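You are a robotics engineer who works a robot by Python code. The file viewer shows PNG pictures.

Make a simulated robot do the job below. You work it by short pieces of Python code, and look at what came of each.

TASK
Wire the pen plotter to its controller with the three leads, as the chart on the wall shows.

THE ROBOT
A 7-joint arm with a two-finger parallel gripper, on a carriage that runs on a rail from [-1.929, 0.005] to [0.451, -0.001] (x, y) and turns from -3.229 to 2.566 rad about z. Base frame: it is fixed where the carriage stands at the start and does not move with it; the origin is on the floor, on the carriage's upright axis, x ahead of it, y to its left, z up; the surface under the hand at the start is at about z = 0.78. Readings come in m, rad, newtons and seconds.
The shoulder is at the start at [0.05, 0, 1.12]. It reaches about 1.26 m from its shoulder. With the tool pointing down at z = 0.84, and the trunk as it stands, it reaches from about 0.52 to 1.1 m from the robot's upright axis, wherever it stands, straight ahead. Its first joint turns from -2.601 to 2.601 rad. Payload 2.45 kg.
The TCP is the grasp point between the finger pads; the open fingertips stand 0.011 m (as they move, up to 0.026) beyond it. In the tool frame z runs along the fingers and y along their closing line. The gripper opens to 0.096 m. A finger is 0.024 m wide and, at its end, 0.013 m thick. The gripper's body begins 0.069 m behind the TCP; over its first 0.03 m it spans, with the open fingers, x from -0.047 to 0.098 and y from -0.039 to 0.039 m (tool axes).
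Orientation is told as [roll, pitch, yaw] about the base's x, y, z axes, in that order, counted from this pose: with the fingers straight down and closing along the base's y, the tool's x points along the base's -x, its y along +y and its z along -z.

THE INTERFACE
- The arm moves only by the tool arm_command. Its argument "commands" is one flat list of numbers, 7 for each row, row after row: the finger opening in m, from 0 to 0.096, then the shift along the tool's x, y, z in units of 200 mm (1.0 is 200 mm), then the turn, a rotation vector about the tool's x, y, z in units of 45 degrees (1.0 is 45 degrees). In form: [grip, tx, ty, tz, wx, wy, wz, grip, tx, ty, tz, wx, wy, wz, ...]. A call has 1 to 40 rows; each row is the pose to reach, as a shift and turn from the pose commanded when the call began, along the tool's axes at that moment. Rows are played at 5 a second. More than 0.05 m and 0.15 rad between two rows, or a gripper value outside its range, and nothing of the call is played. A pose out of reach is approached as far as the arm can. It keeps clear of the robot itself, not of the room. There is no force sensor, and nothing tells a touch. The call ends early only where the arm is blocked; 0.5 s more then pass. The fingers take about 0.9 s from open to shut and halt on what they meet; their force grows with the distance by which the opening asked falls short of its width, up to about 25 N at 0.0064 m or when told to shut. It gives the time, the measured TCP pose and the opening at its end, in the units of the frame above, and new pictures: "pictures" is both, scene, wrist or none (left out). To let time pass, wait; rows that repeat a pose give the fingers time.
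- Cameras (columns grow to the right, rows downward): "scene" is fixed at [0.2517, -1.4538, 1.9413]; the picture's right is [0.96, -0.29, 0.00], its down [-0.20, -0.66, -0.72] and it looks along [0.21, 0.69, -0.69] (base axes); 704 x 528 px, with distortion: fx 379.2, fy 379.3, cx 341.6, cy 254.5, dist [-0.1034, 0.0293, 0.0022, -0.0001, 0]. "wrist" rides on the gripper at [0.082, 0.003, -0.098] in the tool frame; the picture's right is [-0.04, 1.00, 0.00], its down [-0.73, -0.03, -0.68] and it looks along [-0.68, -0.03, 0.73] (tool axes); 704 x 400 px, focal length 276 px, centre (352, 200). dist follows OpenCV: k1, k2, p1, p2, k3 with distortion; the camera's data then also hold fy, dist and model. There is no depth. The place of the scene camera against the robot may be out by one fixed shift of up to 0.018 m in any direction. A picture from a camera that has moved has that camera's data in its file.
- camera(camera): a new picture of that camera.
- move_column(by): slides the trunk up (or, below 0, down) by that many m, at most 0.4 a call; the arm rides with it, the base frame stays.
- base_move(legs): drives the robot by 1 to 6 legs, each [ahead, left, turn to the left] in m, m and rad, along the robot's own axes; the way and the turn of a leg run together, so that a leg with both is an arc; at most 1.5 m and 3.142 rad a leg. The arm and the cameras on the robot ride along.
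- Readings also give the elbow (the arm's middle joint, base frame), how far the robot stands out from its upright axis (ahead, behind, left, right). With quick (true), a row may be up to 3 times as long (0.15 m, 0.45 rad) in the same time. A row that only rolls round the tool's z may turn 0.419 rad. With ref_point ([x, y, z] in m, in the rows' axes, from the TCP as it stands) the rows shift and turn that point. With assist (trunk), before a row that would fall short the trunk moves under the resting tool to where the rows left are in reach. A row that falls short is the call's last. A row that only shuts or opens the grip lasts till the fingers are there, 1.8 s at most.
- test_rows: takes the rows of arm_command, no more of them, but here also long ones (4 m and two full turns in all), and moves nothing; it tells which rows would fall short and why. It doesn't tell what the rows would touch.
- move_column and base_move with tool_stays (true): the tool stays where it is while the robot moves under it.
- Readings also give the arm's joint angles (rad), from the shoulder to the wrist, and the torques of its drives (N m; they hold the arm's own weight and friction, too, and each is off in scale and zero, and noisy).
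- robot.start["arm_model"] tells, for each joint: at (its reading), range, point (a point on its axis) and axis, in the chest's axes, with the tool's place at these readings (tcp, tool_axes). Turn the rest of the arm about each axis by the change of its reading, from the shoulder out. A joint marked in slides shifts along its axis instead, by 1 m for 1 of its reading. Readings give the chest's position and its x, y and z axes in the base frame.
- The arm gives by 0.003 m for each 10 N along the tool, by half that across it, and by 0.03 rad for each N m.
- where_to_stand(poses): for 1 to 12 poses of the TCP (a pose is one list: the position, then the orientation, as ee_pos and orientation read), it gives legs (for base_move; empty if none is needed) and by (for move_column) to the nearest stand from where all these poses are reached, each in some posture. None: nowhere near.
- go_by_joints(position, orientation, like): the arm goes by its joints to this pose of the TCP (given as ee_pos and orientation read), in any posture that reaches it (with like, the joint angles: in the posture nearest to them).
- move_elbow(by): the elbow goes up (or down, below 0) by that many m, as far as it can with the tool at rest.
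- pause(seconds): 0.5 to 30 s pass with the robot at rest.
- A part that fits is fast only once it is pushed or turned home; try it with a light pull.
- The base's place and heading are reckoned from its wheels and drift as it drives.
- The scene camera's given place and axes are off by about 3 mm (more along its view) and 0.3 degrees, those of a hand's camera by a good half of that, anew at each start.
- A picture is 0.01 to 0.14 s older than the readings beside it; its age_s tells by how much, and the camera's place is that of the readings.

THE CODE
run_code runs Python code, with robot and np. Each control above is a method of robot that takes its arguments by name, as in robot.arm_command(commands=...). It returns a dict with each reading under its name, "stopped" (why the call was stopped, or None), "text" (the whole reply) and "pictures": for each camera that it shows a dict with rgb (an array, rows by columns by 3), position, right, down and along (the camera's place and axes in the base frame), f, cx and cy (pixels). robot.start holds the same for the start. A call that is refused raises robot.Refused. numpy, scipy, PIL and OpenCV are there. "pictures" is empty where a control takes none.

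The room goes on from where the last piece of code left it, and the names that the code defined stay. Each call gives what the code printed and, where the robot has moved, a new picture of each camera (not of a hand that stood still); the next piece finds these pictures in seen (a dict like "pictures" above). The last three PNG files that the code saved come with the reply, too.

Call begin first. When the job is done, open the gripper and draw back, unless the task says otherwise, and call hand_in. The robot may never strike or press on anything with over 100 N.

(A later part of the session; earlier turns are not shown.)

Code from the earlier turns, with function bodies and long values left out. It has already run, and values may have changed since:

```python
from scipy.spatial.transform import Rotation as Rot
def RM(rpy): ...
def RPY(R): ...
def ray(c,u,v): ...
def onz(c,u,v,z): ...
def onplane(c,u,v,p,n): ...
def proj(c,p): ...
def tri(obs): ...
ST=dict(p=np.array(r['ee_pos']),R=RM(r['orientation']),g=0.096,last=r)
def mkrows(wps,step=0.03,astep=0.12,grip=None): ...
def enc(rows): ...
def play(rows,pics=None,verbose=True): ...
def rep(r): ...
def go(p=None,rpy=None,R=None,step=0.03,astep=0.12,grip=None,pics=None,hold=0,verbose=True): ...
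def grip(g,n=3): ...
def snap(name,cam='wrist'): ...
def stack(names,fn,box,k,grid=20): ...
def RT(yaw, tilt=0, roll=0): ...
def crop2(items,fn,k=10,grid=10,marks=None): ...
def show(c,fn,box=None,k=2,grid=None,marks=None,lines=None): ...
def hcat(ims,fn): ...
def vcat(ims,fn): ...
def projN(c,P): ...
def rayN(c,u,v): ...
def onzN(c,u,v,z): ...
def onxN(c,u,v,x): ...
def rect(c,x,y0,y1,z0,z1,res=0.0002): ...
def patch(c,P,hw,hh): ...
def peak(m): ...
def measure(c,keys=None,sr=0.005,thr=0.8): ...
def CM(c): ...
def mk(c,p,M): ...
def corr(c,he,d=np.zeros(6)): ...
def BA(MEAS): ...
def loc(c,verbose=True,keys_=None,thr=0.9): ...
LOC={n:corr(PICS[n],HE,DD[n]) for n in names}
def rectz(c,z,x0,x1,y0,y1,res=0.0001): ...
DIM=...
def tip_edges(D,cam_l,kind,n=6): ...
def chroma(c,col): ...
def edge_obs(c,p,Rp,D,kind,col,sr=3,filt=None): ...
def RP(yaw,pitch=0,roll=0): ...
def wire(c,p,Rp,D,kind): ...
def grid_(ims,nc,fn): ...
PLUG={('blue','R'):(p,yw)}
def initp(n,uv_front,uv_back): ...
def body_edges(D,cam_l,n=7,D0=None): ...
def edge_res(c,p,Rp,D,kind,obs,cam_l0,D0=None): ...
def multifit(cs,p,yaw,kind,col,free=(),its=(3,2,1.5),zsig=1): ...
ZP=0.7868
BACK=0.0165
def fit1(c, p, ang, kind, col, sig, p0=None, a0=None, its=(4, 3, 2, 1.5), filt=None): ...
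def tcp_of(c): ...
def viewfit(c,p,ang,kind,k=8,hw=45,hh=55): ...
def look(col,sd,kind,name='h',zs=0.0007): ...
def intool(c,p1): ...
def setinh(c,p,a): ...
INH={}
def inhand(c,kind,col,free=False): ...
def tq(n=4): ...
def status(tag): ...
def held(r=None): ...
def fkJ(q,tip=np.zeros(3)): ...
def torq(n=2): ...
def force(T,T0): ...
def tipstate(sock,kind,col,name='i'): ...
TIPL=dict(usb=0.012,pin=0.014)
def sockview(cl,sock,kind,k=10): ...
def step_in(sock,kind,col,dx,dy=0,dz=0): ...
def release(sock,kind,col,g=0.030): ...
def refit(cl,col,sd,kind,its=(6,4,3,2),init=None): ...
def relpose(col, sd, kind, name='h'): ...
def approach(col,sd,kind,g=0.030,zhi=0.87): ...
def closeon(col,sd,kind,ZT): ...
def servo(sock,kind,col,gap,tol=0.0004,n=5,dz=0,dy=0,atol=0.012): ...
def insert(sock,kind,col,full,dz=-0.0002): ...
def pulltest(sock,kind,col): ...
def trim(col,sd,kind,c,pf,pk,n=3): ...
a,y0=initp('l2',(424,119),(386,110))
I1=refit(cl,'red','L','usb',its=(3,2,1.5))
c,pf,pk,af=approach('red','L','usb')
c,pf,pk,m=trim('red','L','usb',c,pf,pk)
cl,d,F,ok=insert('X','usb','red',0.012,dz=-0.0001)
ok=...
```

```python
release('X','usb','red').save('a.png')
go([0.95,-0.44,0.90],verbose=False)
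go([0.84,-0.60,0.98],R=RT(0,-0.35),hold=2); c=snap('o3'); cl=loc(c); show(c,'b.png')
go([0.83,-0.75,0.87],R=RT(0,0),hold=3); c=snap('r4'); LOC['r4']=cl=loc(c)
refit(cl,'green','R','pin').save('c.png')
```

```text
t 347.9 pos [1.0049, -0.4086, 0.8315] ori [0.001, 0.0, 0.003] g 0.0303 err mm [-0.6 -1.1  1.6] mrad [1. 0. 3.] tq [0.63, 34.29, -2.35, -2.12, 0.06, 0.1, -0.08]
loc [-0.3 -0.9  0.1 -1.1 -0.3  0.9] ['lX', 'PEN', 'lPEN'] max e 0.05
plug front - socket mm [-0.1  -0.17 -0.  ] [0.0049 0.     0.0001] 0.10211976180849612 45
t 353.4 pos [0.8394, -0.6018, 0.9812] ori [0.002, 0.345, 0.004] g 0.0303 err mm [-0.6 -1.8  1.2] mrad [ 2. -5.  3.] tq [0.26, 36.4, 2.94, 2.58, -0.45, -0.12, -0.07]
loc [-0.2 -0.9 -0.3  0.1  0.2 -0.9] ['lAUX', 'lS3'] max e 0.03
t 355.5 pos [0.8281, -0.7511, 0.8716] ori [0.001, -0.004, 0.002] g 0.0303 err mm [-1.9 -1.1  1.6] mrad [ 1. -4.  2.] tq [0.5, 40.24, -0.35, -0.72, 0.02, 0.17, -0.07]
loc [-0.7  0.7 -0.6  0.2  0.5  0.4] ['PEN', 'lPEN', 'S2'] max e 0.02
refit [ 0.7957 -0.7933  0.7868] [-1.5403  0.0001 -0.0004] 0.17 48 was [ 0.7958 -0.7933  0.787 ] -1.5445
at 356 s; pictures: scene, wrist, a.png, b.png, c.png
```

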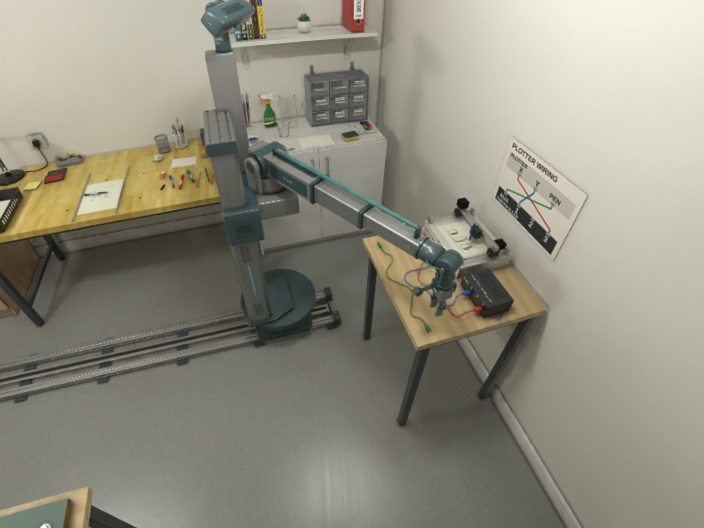

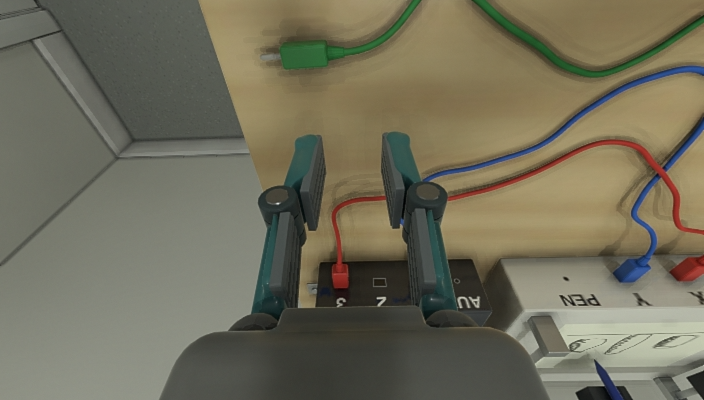

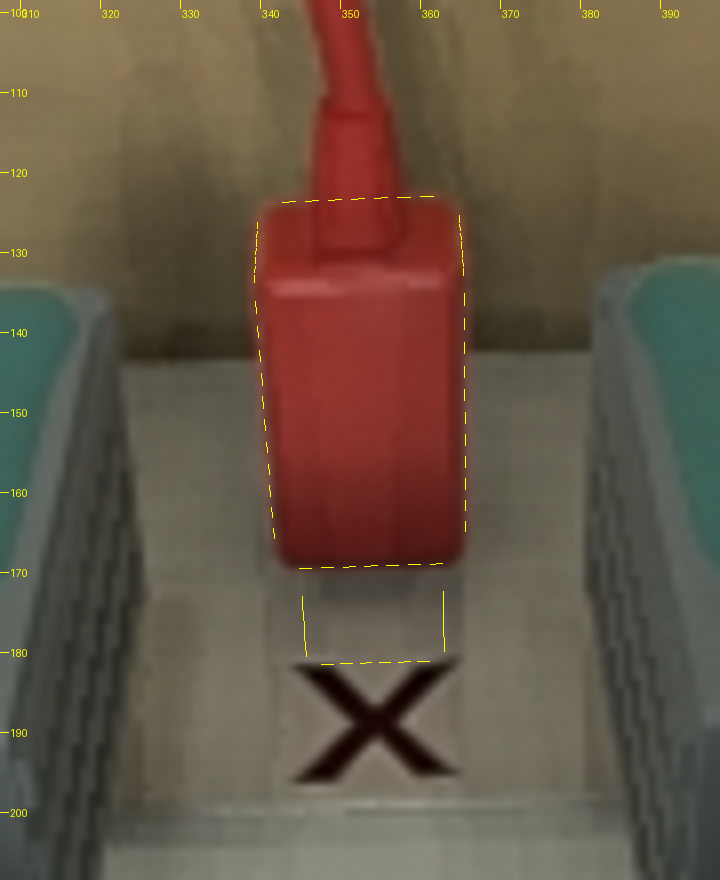

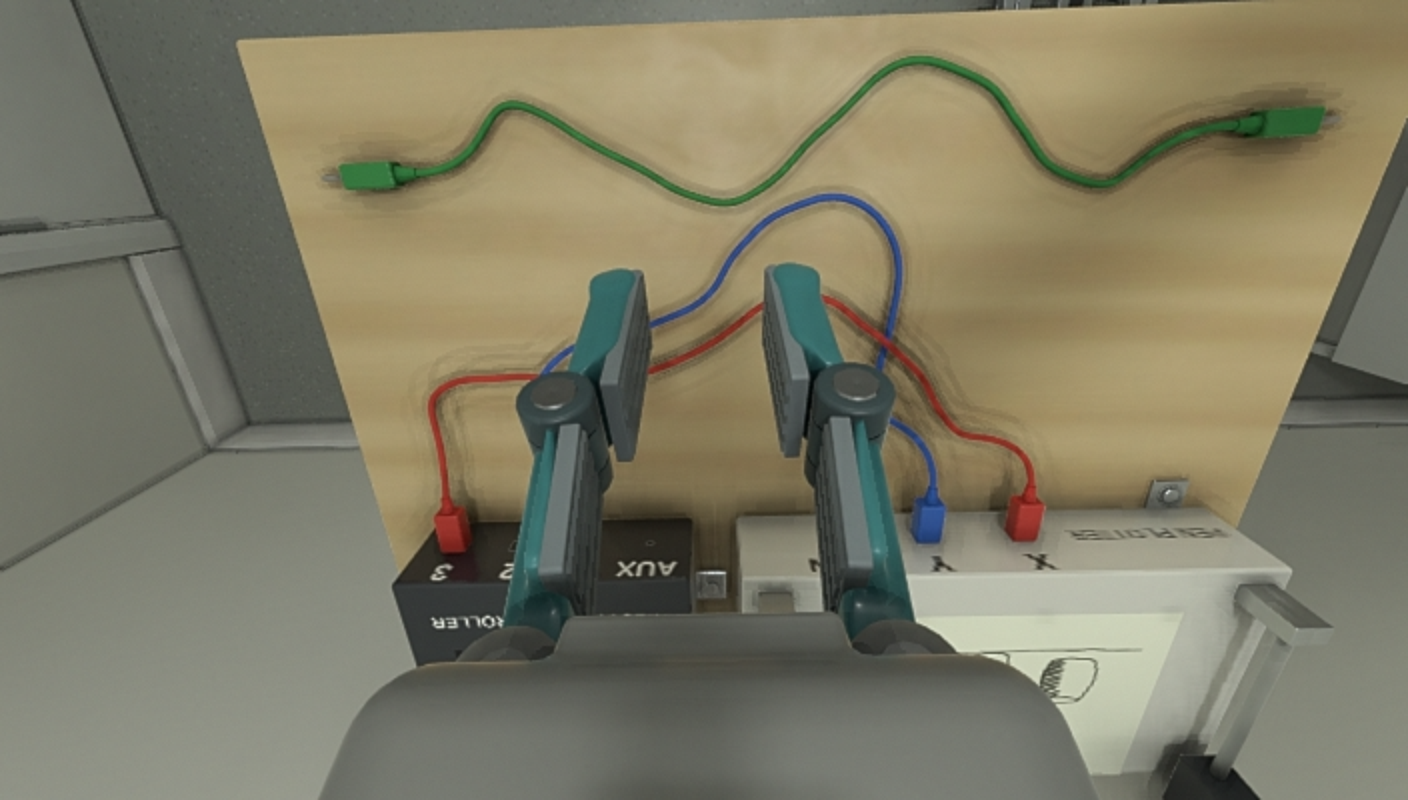

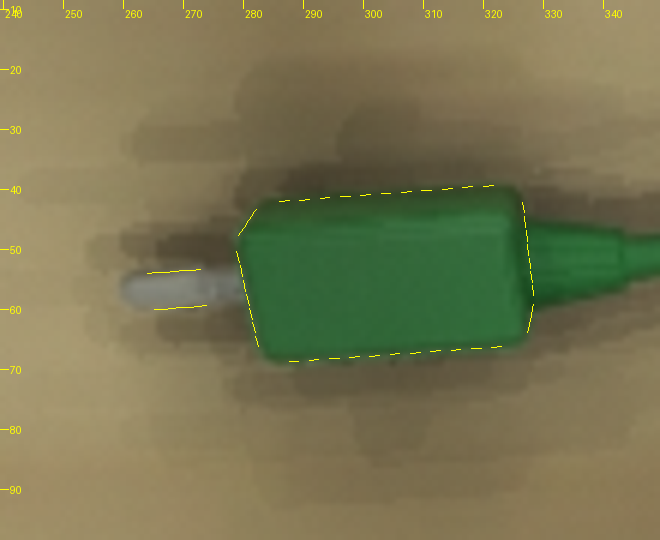

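```python
p,yw=PLUG['green','R']
for n,uv in [('r4',(259.6,56.8)),('r3',(199.6,86.2)),('r2',(265.7,15.7)),('r1',(271.6,53.8))]:
    q=onzN(LOC[n],*uv,0.7869); print(n,RP(yw).T@(q-p)*1000)
c,pf,pk,af=approach('green','R','pin',g=0.026)
c,pf,pk,m=trim('green','R','pin',c,pf,pk)
viewfit(c,pf,af,'pin').save('a.png')
```

```text
r4 [13.9754 -0.4105  0.0973]
r3 [13.9109 -0.0734  0.0973]
r2 [14.4949 -0.2759  0.0973]
r1 [14.2867 -0.1752  0.0973]
t 356.5 pos [0.8282, -0.7511, 0.8717] ori [0.0, -0.004, 0.002] g 0.0265 err mm [-1.8 -1.1  1.7] mrad [ 0. -4.  2.] tq [0.41, 40.39, -0.45, -0.78, 0.05, 0.11, -0.08]
n 0 size-based [-12.81   0.64  35.28] known-based [-15.59   0.59  39.27] off-ray [ 0.8  0.1 -0.1] dyaw -0.0091 e 0.14 tcp [ 0.7938 -0.7778  0.8261] ee [ 0.7946 -0.7784  0.8269]
n 0 size-based [-15.1   -0.72  21.5 ] known-based [-16.63  -0.77  23.42] off-ray [ 0.6  0.2 -0.2] dyaw -0.0033 e 0.13 tcp [ 0.7954 -0.7768  0.8104] ee [ 0.7937 -0.7759  0.8113]
n 0 size-based [-15.66  -0.22  19.04] known-based [-16.75  -0.24  20.38] off-ray [ 0.1  0.  -0. ] dyaw -0.0067 e 0.11 tcp [ 0.7954 -0.7765  0.8072] ee [ 0.795  -0.7762  0.8073]
m [-16.6042  -0.2292  20.1825] [0.57, 39.71, -2.47, -2.66, 0.05, 0.16, -0.09]
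at 364 s; pictures: scene, wrist, a.png
```

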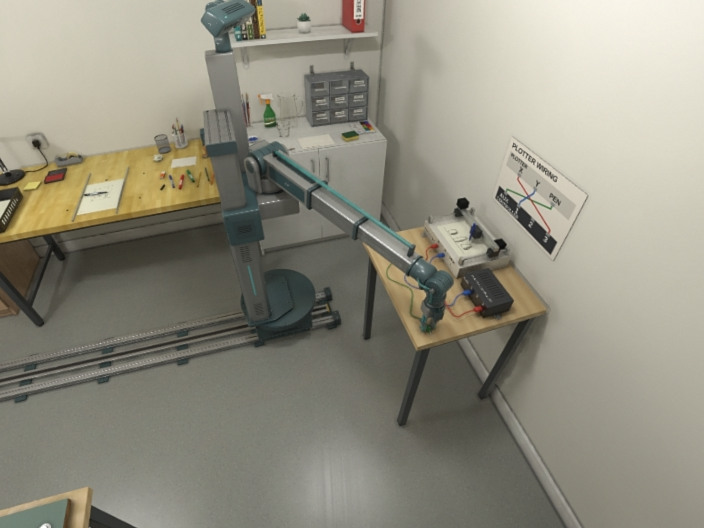

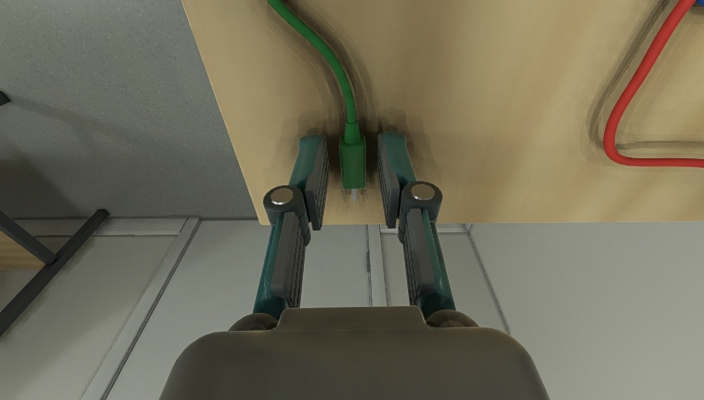

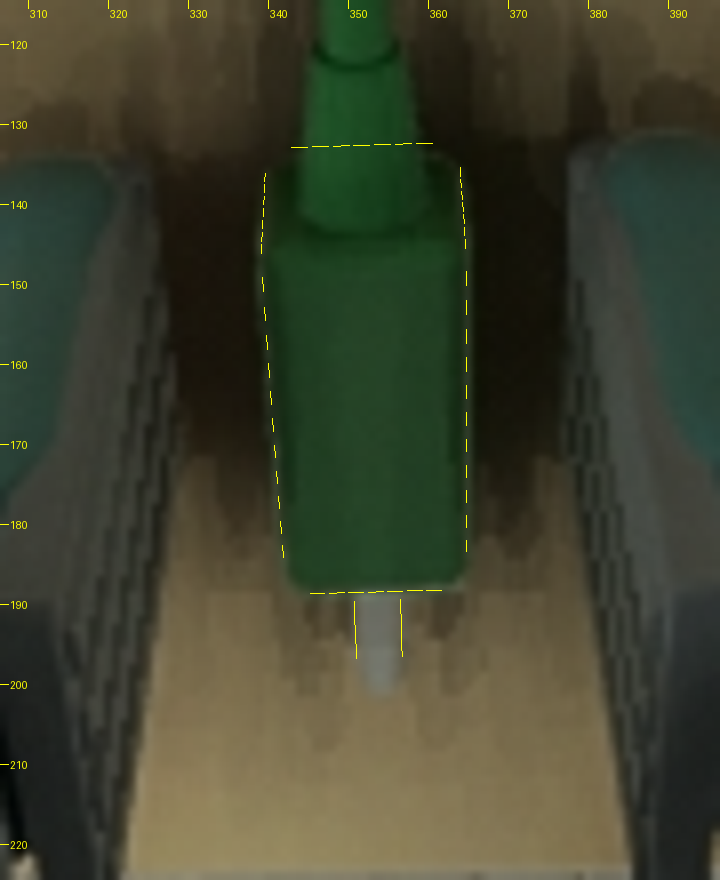

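```python
DIM['pin']['tl']=0.014;TIPL['pin']=0.014
go(ST['p']+[0,0,0.0008],hold=3,verbose=False)
c,pf,pk,af=relpose('green','R','pin')
ZT=intool(c,pk)[2]; print(ZT)
closeon('green','R','pin',ZT-0.0004)
```

```text
n 0 size-based [-16.35  -0.21  20.83] known-based [-17.89  -0.25  22.74] off-ray [ 0.3 -0.5  0.4] dyaw -0.0066 e 0.14 tcp [ 0.7952 -0.7749  0.8091] ee [ 0.7953 -0.7747  0.8107]
0.022736977620429887
t 365.9 pos [0.7953, -0.7748, 0.8106] ori [0.0, -0.004, -1.548] g 0.013 err mm [-0.3  0.9  2.1] mrad [-4. -0.  1.] tq [0.62, 40.47, -2.57, -2.93, 0.07, 0.1, -0.08]
[-0.0178 -0.0005  0.0224] [-1.5554  0.      0.    ] 0.12417258750990248 [0.6, 40.43, -2.47, -3.1, 0.05, 0.1, -0.09]
slip [-0.16  0.1  -0.01] [-1. -0. -0.] 0.18463624823516264 0.013
at 371 s; pictures: scene, wrist, a.png
```

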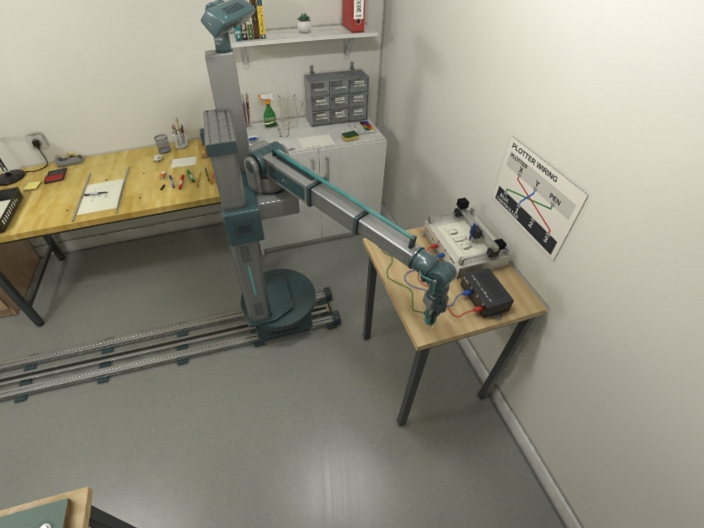

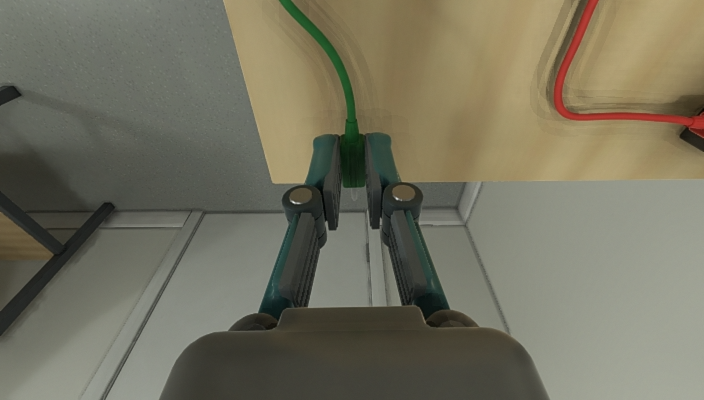

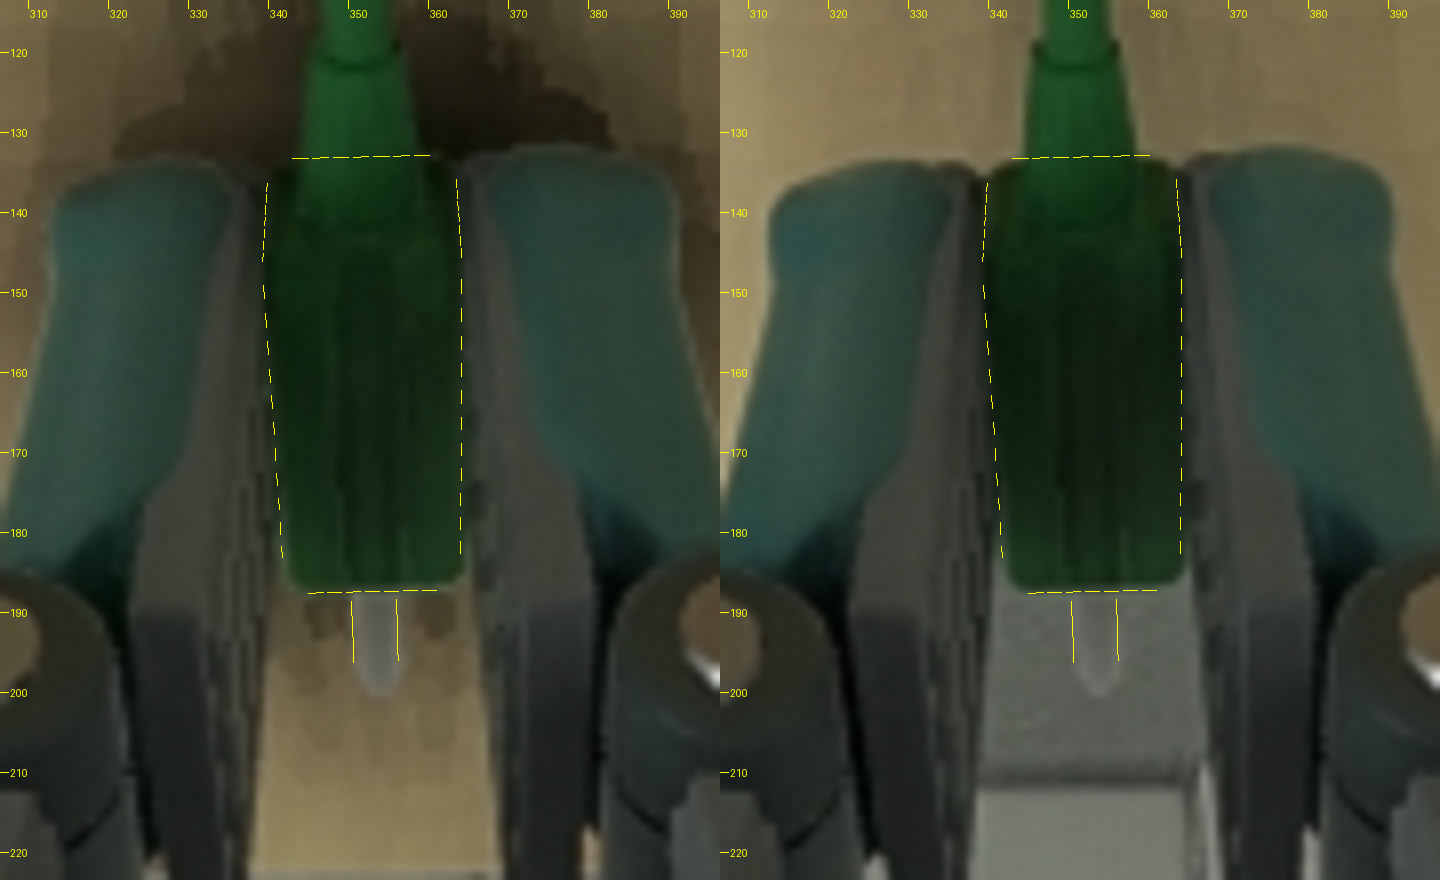

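```python
go([0.84,-0.71,0.865],R=RT(-0.75),step=0.008,astep=0.08); held()
go([0.90,-0.648,0.865],R=RT(0),step=0.008,astep=0.08); held()
go([0.955,-0.6445,0.85],step=0.008); held()
go([0.968,-0.6445,0.832],step=0.005,hold=3); held()
cl,d=servo('AUX','pin','green',0.010,tol=0.0006)
sockview(cl,'AUX','pin',k=12).save('b.png')
```

```text
t 373.4 pos [0.8387, -0.7099, 0.8663] ori [0.001, -0.006, -0.754] g 0.013 err mm [-1.3  0.1  1.3] mrad [-3. -5. -4.] tq [0.36, 39.34, -0.72, -1.07, -0.03, 0.17, -0.11]
t 376.1 pos [0.9003, -0.6476, 0.8658] ori [-0.005, -0.004, -0.003] g 0.013 err mm [0.3 0.4 0.8] mrad [-5. -4. -3.] tq [1.12, 37.79, -0.58, -0.85, 0.11, 0.11, -0.13]
t 378.2 pos [0.9537, -0.6453, 0.8513] ori [-0.005, -0.004, -0.003] g 0.013 err mm [-1.3 -0.8  1.3] mrad [-5. -4. -3.] tq [0.27, 39.21, -1.16, -1.34, 0.1, 0.14, -0.07]
t 379.8 pos [0.9684, -0.6453, 0.8333] ori [-0.005, -0.004, -0.003] g 0.013 err mm [ 0.4 -0.8  1.3] mrad [-5. -4. -3.] tq [0.69, 40.51, -1.98, -2.24, 0.06, 0.14, -0.09]
0 tip-sock mm [-21.1   -0.96  -0.02] ang mrad [-12.   1.  -5.] slip [ 0.13  0.11 -0.01] [ 4. -0.  1.] n 8
1 tip-sock mm [-10.1    0.01  -0.04] ang mrad [-3. -2.  3.] slip [ 0.2   0.1  -0.01] [ 4. -0.  0.] n 6
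at 381 s; pictures: scene, wrist, b.png
```

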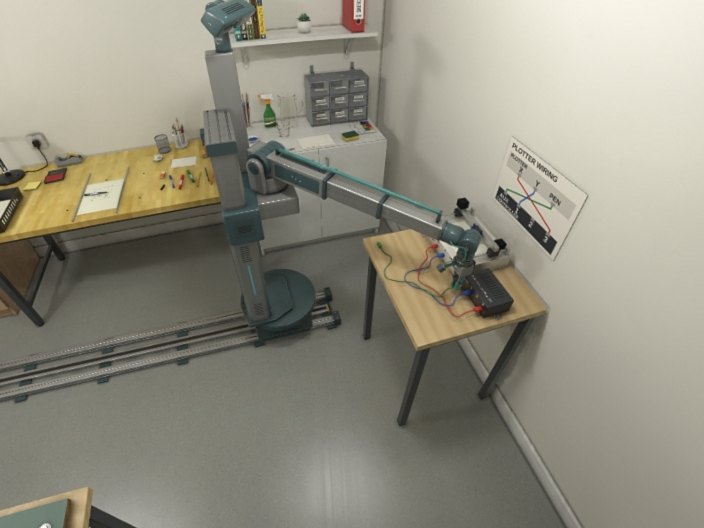

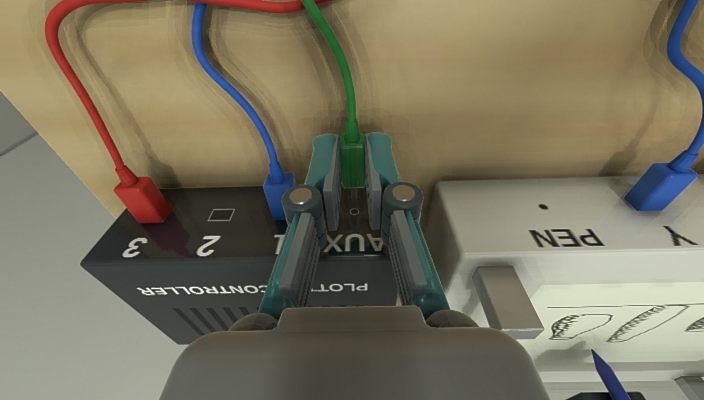

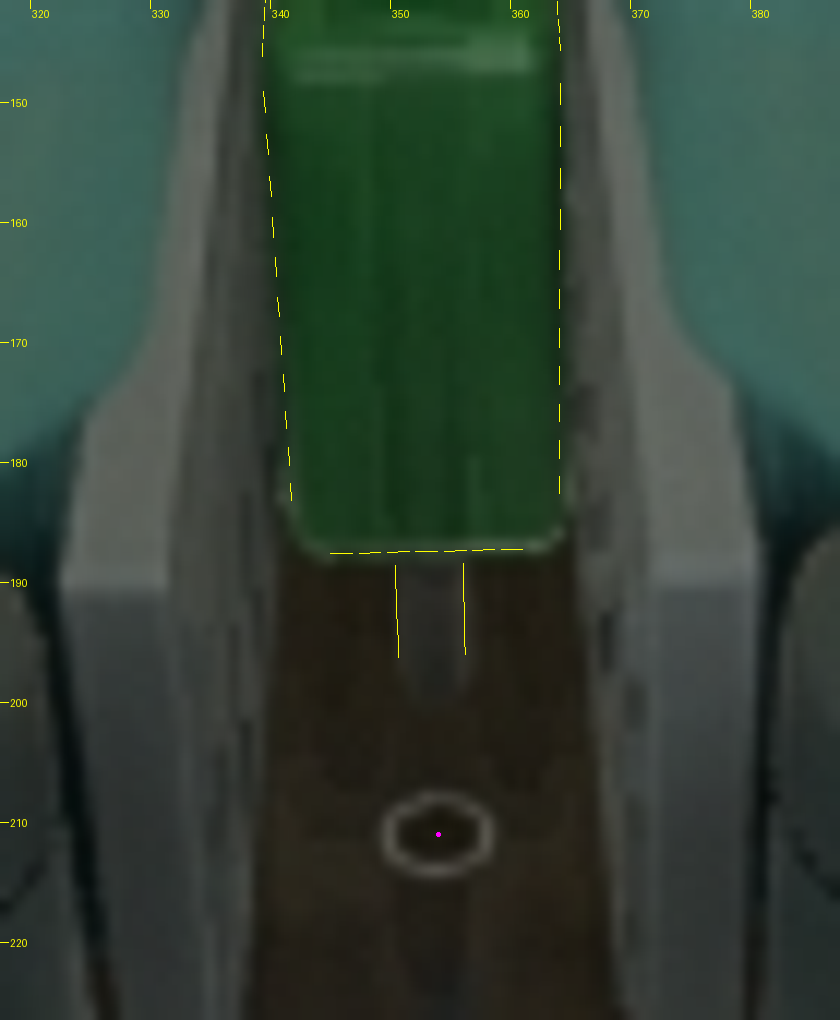

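```python
INH['p']=INH['p']+[0,0.00012,0]
cl,d,F,ok=insert('AUX','pin','green',0.014,dz=0); print(ok)
sockview(cl,'AUX','pin').save('a.png')
if ok:
    ok=pulltest('AUX','pin','green'); print(ok)
```

```text
0 tip-sock mm [-10.1    0.13  -0.04] ang mrad [-3. -2.  3.] slip [ 0.13 -0.06 -0.01] [ 3. -0.  0.] n 6
1 tip-sock mm [-1.58 -0.17 -0.36] ang mrad [-3. -2.  3.] slip [ 0.16 -0.2  -0.01] [-3. -0. -2.] n 5
cmd [ 0.9882 -0.644   0.8322] tip-sock [-0.39  0.41 -0.45] ang [-3. -2.  3.] slip [ 0.14  0.05 -0.01] F [ 0.1 -0.  -0.1] n 5
cmd [ 0.9897 -0.6442  0.8324] tip-sock [0.53 0.06 0.52] ang [-3. -1.  3.] slip [ 0.13  0.03 -0.01] F [ 0.  -0.1  0.2] n 5
cmd [ 0.9912 -0.6442  0.8324] tip-sock [ 1.48 -0.2   0.44] ang [-3. -2.  3.] slip [ 0.15 -0.08 -0.02] F [ 0.  -0.   0.1] n 5
cmd [ 0.9927 -0.6442  0.8324] tip-sock [ 3.12 -0.16  0.05] ang [-4.  1.  2.] slip [ 0.08 -0.04 -0.02] F [2.2 1.1 1.1] n 5
cmd [ 0.9942 -0.6443  0.8323] tip-sock [ 4.1  -0.09  0.05] ang [ 1.  5. -1.] slip [ 0.12  0.01 -0.02] F [3.8 2.5 0.5] n 6
cmd [ 0.9957 -0.6445  0.8323] tip-sock [ 4.72 -0.07  0.05] ang [2. 5. 0.] slip [ 0.1   0.02 -0.02] F [4.9 1.9 0.7] n 6
cmd [ 0.9972 -0.6446  0.8322] tip-sock [ 7.01 -0.11  0.03] ang [4. 5. 2.] slip [ 0.14  0.05 -0.01] F [3.4 0.6 0.7] n 6
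cmd [ 0.9987 -0.6447  0.8322] tip-sock [ 7.83 -0.16  0.04] ang [4. 6. 3.] slip [ 0.13  0.02 -0.02] F [ 5.3 -0.3  1.5] n 6
cmd [ 1.0002 -0.6446  0.8321] tip-sock [ 8.27 -0.2   0.07] ang [3. 8. 2.] slip [ 0.09  0.06 -0.02] F [7.  1.2 1.3] n 6
cmd [ 1.0017 -0.6447  0.832 ] tip-sock [ 8.81 -0.18  0.07] ang [ 3. 11.  2.] slip [ 0.07  0.05 -0.02] F [8.7 1.  1.6] n 6
cmd [ 1.0032 -0.6448  0.8318] tip-sock [ 9.41 -0.16  0.02] ang [ 3. 12.  3.] slip [ 0.03  0.06 -0.02] F [10.5  0.7 -0.4] n 6
cmd [ 1.0047 -0.6449  0.8318] tip-sock [12.27 -0.17  0.01] ang [4. 9. 4.] slip [ 0.04 -0.05 -0.02] F [ 8.8  0.1 -0.2] n 6
cmd [ 1.0062 -0.6449  0.8319] tip-sock [13.61 -0.13  0.03] ang [4. 8. 3.] slip [ 0.09 -0.01 -0.02] F [ 8.9  0.3 -0.5] n 6
cmd [ 1.0077 -0.6449  0.8319] tip-sock [13.75 -0.12  0.02] ang [ 3. 10.  3.] slip [ 0.04 -0.02 -0.02] F [9.2 0.8 2. ] n 6
cmd [ 1.0092 -0.645   0.8317] tip-sock [13.77 -0.18 -0.03] ang [ 4. 14.  4.] slip [ 0.08 -0.01 -0.02] F [12.9  0.2  0.3] n 6
cmd [ 1.0107 -0.645   0.8317] tip-sock [13.82 -0.17 -0.04] ang [ 2. 15.  3.] slip [ 0.01  0.   -0.02] F [15.6  1.6  0.3] n 6
True
cmd [ 1.0047 -0.645   0.8317] tip-sock [13.83 -0.14  0.03] ang [4. 4. 3.] slip [ 0.02 -0.04 -0.02] F [ 5.4  0.  -0.4] n 6
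cmd [ 1.0037 -0.645   0.8318] tip-sock [13.82 -0.16  0.02] ang [4. 3. 2.] slip [ 0.03 -0.   -0.02] F [ 3.4  0.3 -1.1] n 6
cmd [ 1.0027 -0.645   0.8318] tip-sock [13.82 -0.13  0.05] ang [ 3. -1.  1.] slip [ 0.04 -0.02 -0.03] F [ 0.9  0.7 -2.8] n 6
cmd [ 1.0017 -0.645   0.8321] tip-sock [13.83 -0.15  0.06] ang [ 4. -2.  3.] slip [ 0.05 -0.   -0.02] F [-2.7 -1.1 -0.7] n 6
cmd [ 1.0007 -0.645   0.8321] tip-sock [13.82 -0.14  0.08] ang [ 4. -4.  2.] slip [ 0.05  0.01 -0.02] F [-4.8 -1.  -0.8] n 6
cmd [ 1.0035 -0.645   0.8321] tip-sock [13.81 -0.15  0.03] ang [4. 5. 3.] slip [ 0.06  0.01 -0.02] F [ 1.5 -1.5  3.2] n 6
True
at 411 s; pictures: scene, wrist, a.png
```

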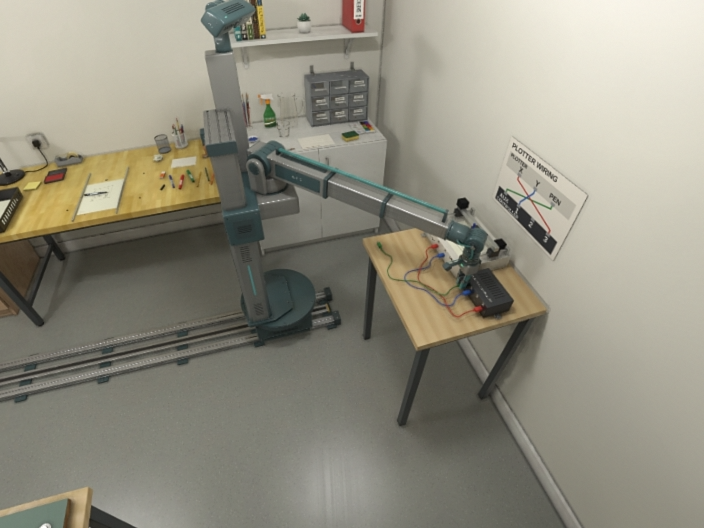

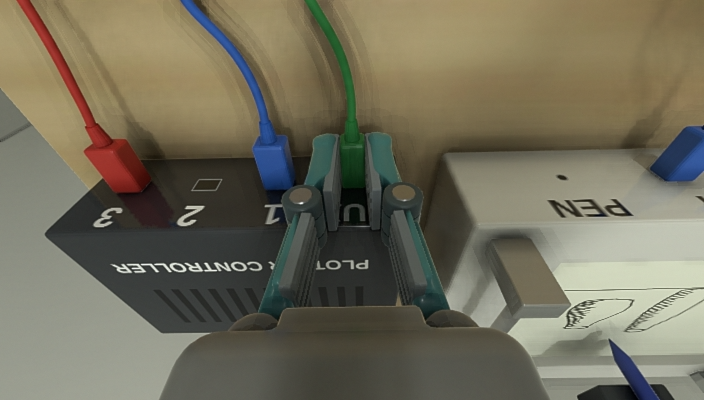

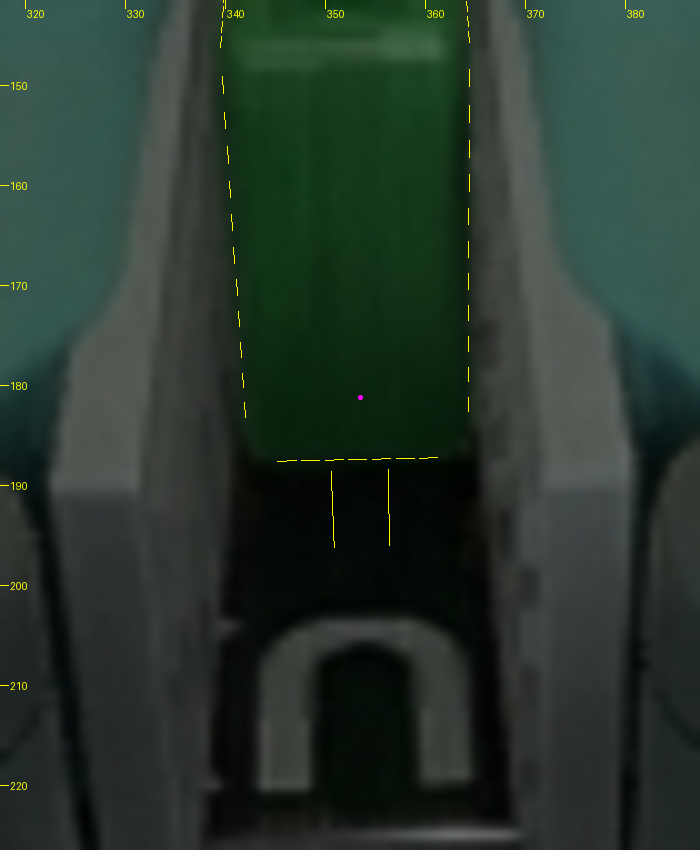

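```python
release('AUX','pin','green',g=0.025).save('a.png')
go([0.95,-0.62,0.90],verbose=False)
go([0.825,-0.38,0.90],R=RT(0,0),hold=3); c=snap('l3'); LOC['l3']=cl=loc(c); show(c,'b.png',grid=20)
```

```text
t 412.3 pos [1.0034, -0.6474, 0.8324] ori [0.003, -0.001, 0.012] g 0.0252 err mm [-0.1 -2.4  0.3] mrad [-1. -0.  3.] tq [0.59, 41.19, -1.79, -2.22, 0.06, 0.09, -0.08]
loc [-0.2  1.9 -0.3  0.2 -0.1  0.4] ['lY', 'PEN', 'lPEN', 'S2', 'lS2', 'lS3'] max e 0.05
plug front - socket mm [-0.22  0.18  0.01] [ 0.0182  0.0001 -0.    ] 0.2675184342399585 43
t 418.4 pos [0.8262, -0.3793, 0.9] ori [0.001, 0.0, 0.003] g 0.0252 err mm [1.2 0.7 0. ] mrad [1. 0. 3.] tq [0.89, 27.1, 0.68, 0.54, 0.12, 0.05, -0.12]
loc [ 0.2  0.5  0.3 -0.3 -0.1  1.6] ['lX', 'PEN', 'lPEN', 'lAUX', 'lS1', 'lS2', 'lS3'] max e 0.27
at 418 s; pictures: scene, wrist, a.png, b.png
```

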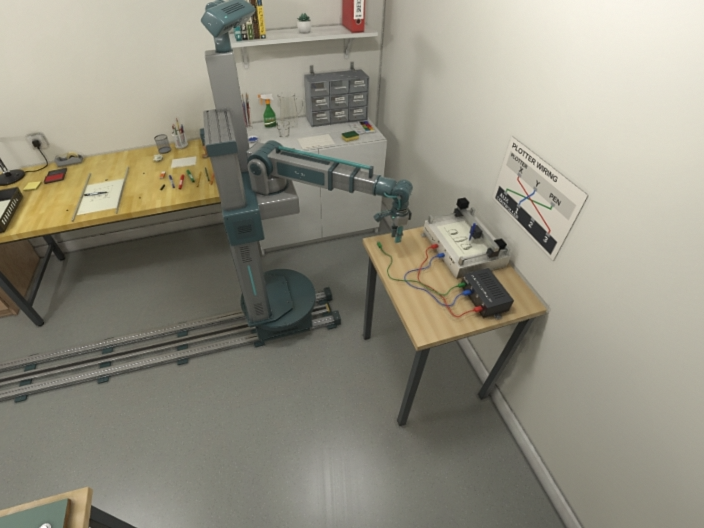

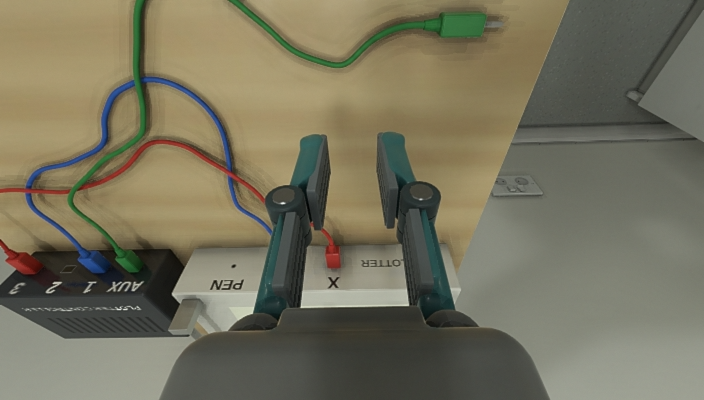

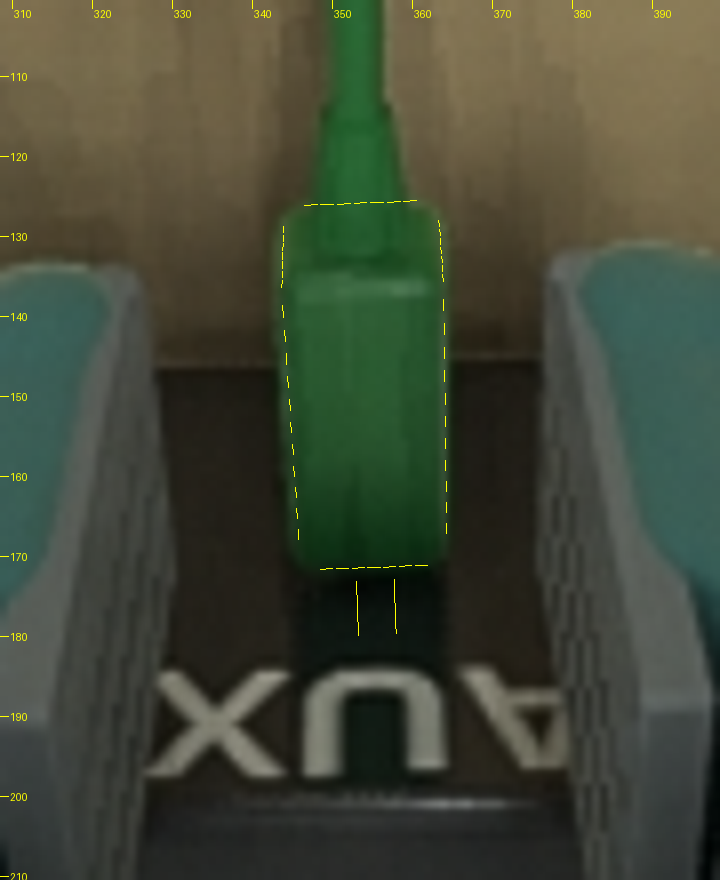

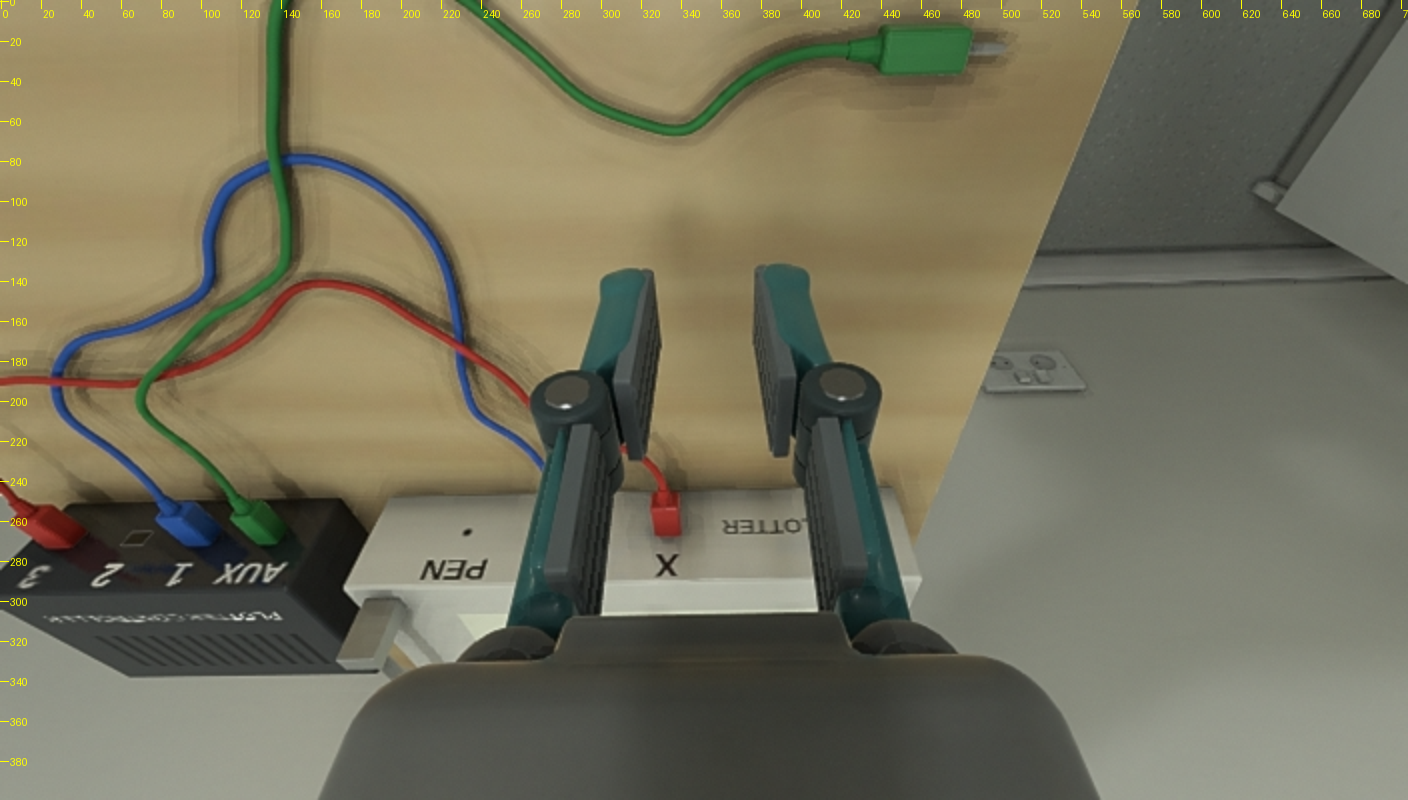

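```python
a,y0=initp('l3',(484,24),(441,25))
I1=refit(cl,'green','L','pin',init=(a,y0))
I1=refit(cl,'green','L','pin',its=(3,2,1.5))
p,yw=PLUG['green','L']; t=p-BACK*np.array([np.cos(yw),np.sin(yw),0])
print(robot.test_rows(commands=enc(mkrows([([t[0],t[1],0.9],RT(yw)),([t[0],t[1],0.807],RT(yw))])))['text'])
c,pf,pk,af=approach('green','L','pin',g=0.026)
hcat([I1,viewfit(c,pf,af,'pin')],'a.png')
```

```text
refit [ 0.7863 -0.2938  0.7868] [ 1.5404 -0.     -0.0002] 0.15 55 was [ 0.785  -0.2945  0.7868] 1.5564
refit [ 0.7863 -0.2938  0.7868] [ 1.5404 -0.     -0.0002] 0.15 55 was [ 0.7863 -0.2938  0.7868] 1.5404
every row is in reach
n 0 size-based [-16.62   0.43  34.89] known-based [-19.09   0.39  38.29] off-ray [0.4 0.4 0.3] dyaw 0.0133 e 0.14 tcp [ 0.7856 -0.3132  0.8248] ee [ 0.785  -0.3122  0.826 ]
n 0 size-based [-12.52  -0.84  20.89] known-based [-14.86  -0.92  23.9 ] off-ray [ 0.8 -0.3 -0.2] dyaw -0.0136 e 0.2 tcp [ 0.7843 -0.3083  0.8109] ee [ 0.7837 -0.3079  0.8102]
at 425 s; pictures: scene, wrist, a.png
```

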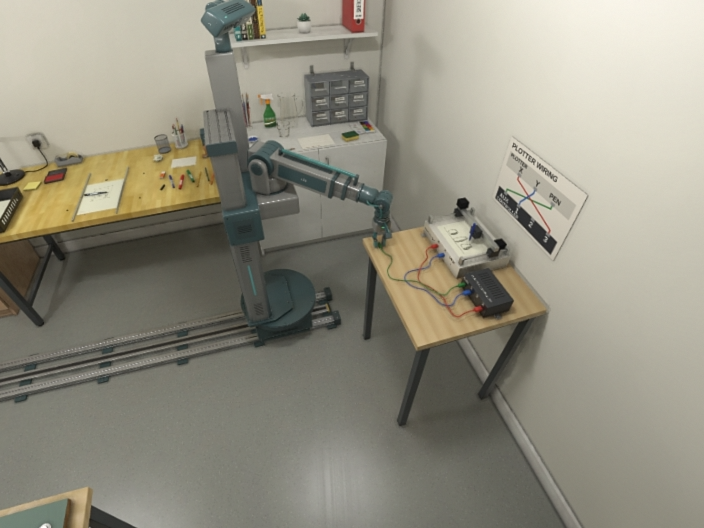

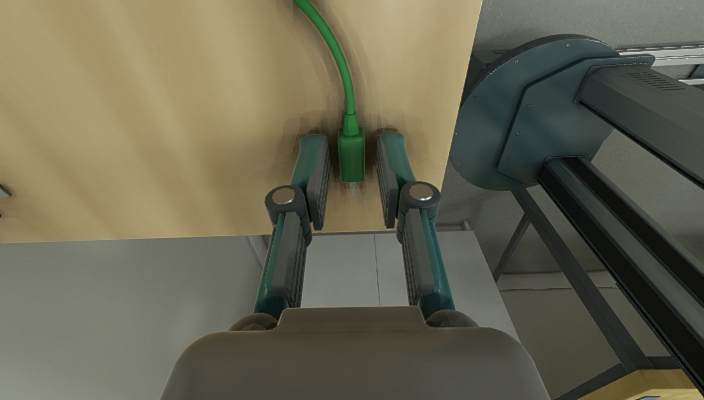

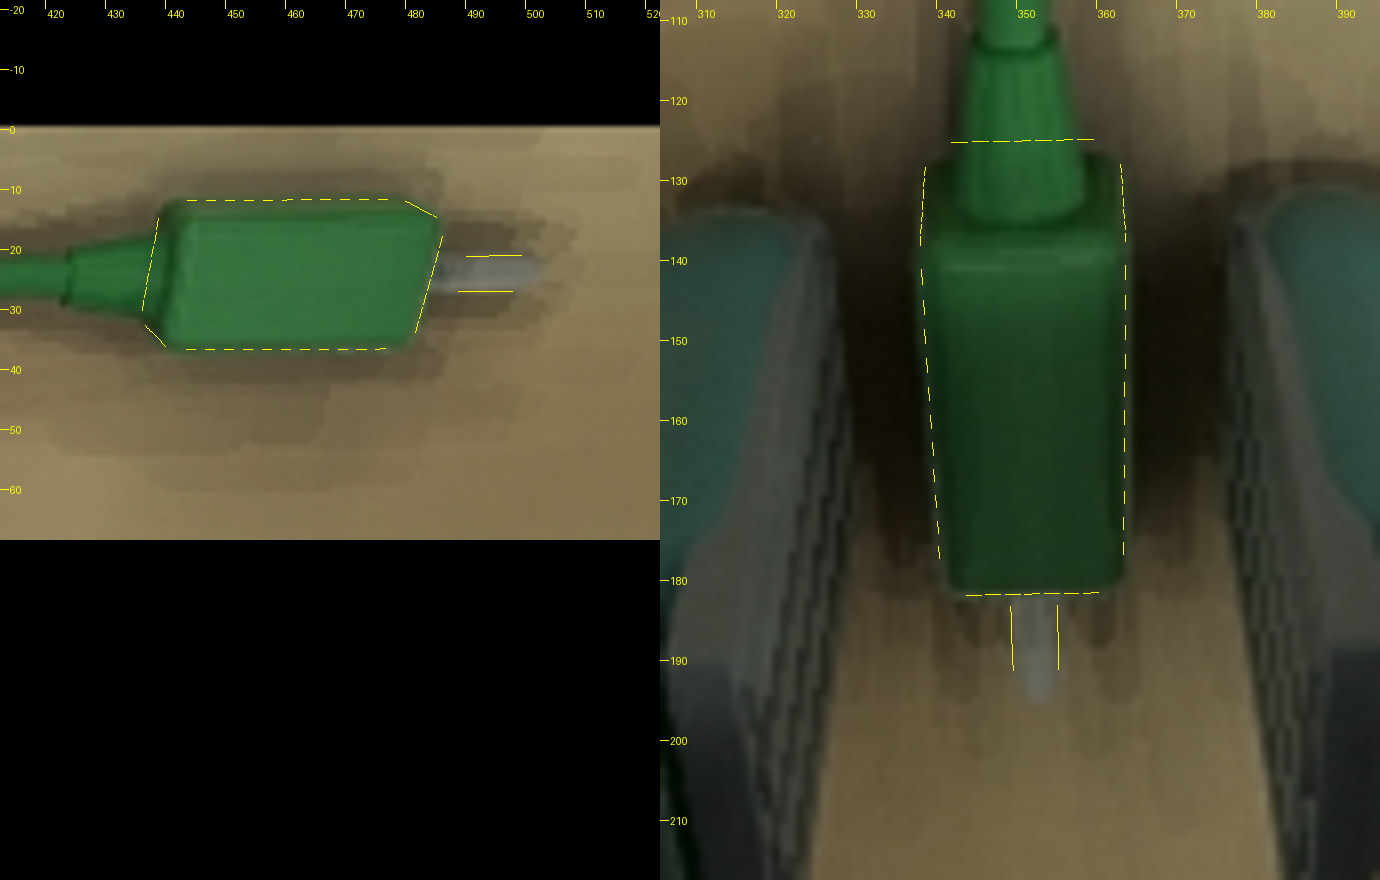

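```python
go(ST['p']+ST['R']@np.array([0.0018,-0.0006,0.002]),R=Rot.from_euler('z',-0.008).as_matrix()@ST['R'],step=0.002,hold=3,verbose=False)
c,pf,pk,af=relpose('green','L','pin')
m=intool(c,pk); ZT=0.67*m[2]+0.33*(c['tcp'][2]-ZP); print(m,ZT)
if 0.0204<ZT<0.0228 and m[0]<-0.0155: closeon('green','L','pin',ZT-0.0005)
```

```text
n 0 size-based [-14.49   0.74  19.41] known-based [-16.72   0.71  22.19] off-ray [0.6 0.1 0.1] dyaw 0.0086 e 0.11 tcp [ 0.7859 -0.3106  0.8089] ee [ 0.786  -0.31    0.8099]
[-0.0167  0.0007  0.0222] 0.022488486954359163
t 427.5 pos [0.786, -0.31, 0.81] ori [-0.003, 0.002, 1.544] g 0.0132 err mm [ 0.2 -0.5  1.5] mrad [-2. -3. -2.] tq [0.51, 22.66, -4.83, -5.19, 0.0, 0.11, -0.08]
[-0.0166 -0.      0.022 ] [ 1.5532 -0.     -0.    ] 0.10484902112790682 [0.49, 22.58, -4.74, -4.95, 0.03, 0.09, -0.08]
slip [ 0.03 -0.2  -0.  ] [-1.  0. -0.] 0.1363603991279724 0.0132
at 433 s; pictures: scene, wrist, a.png
```

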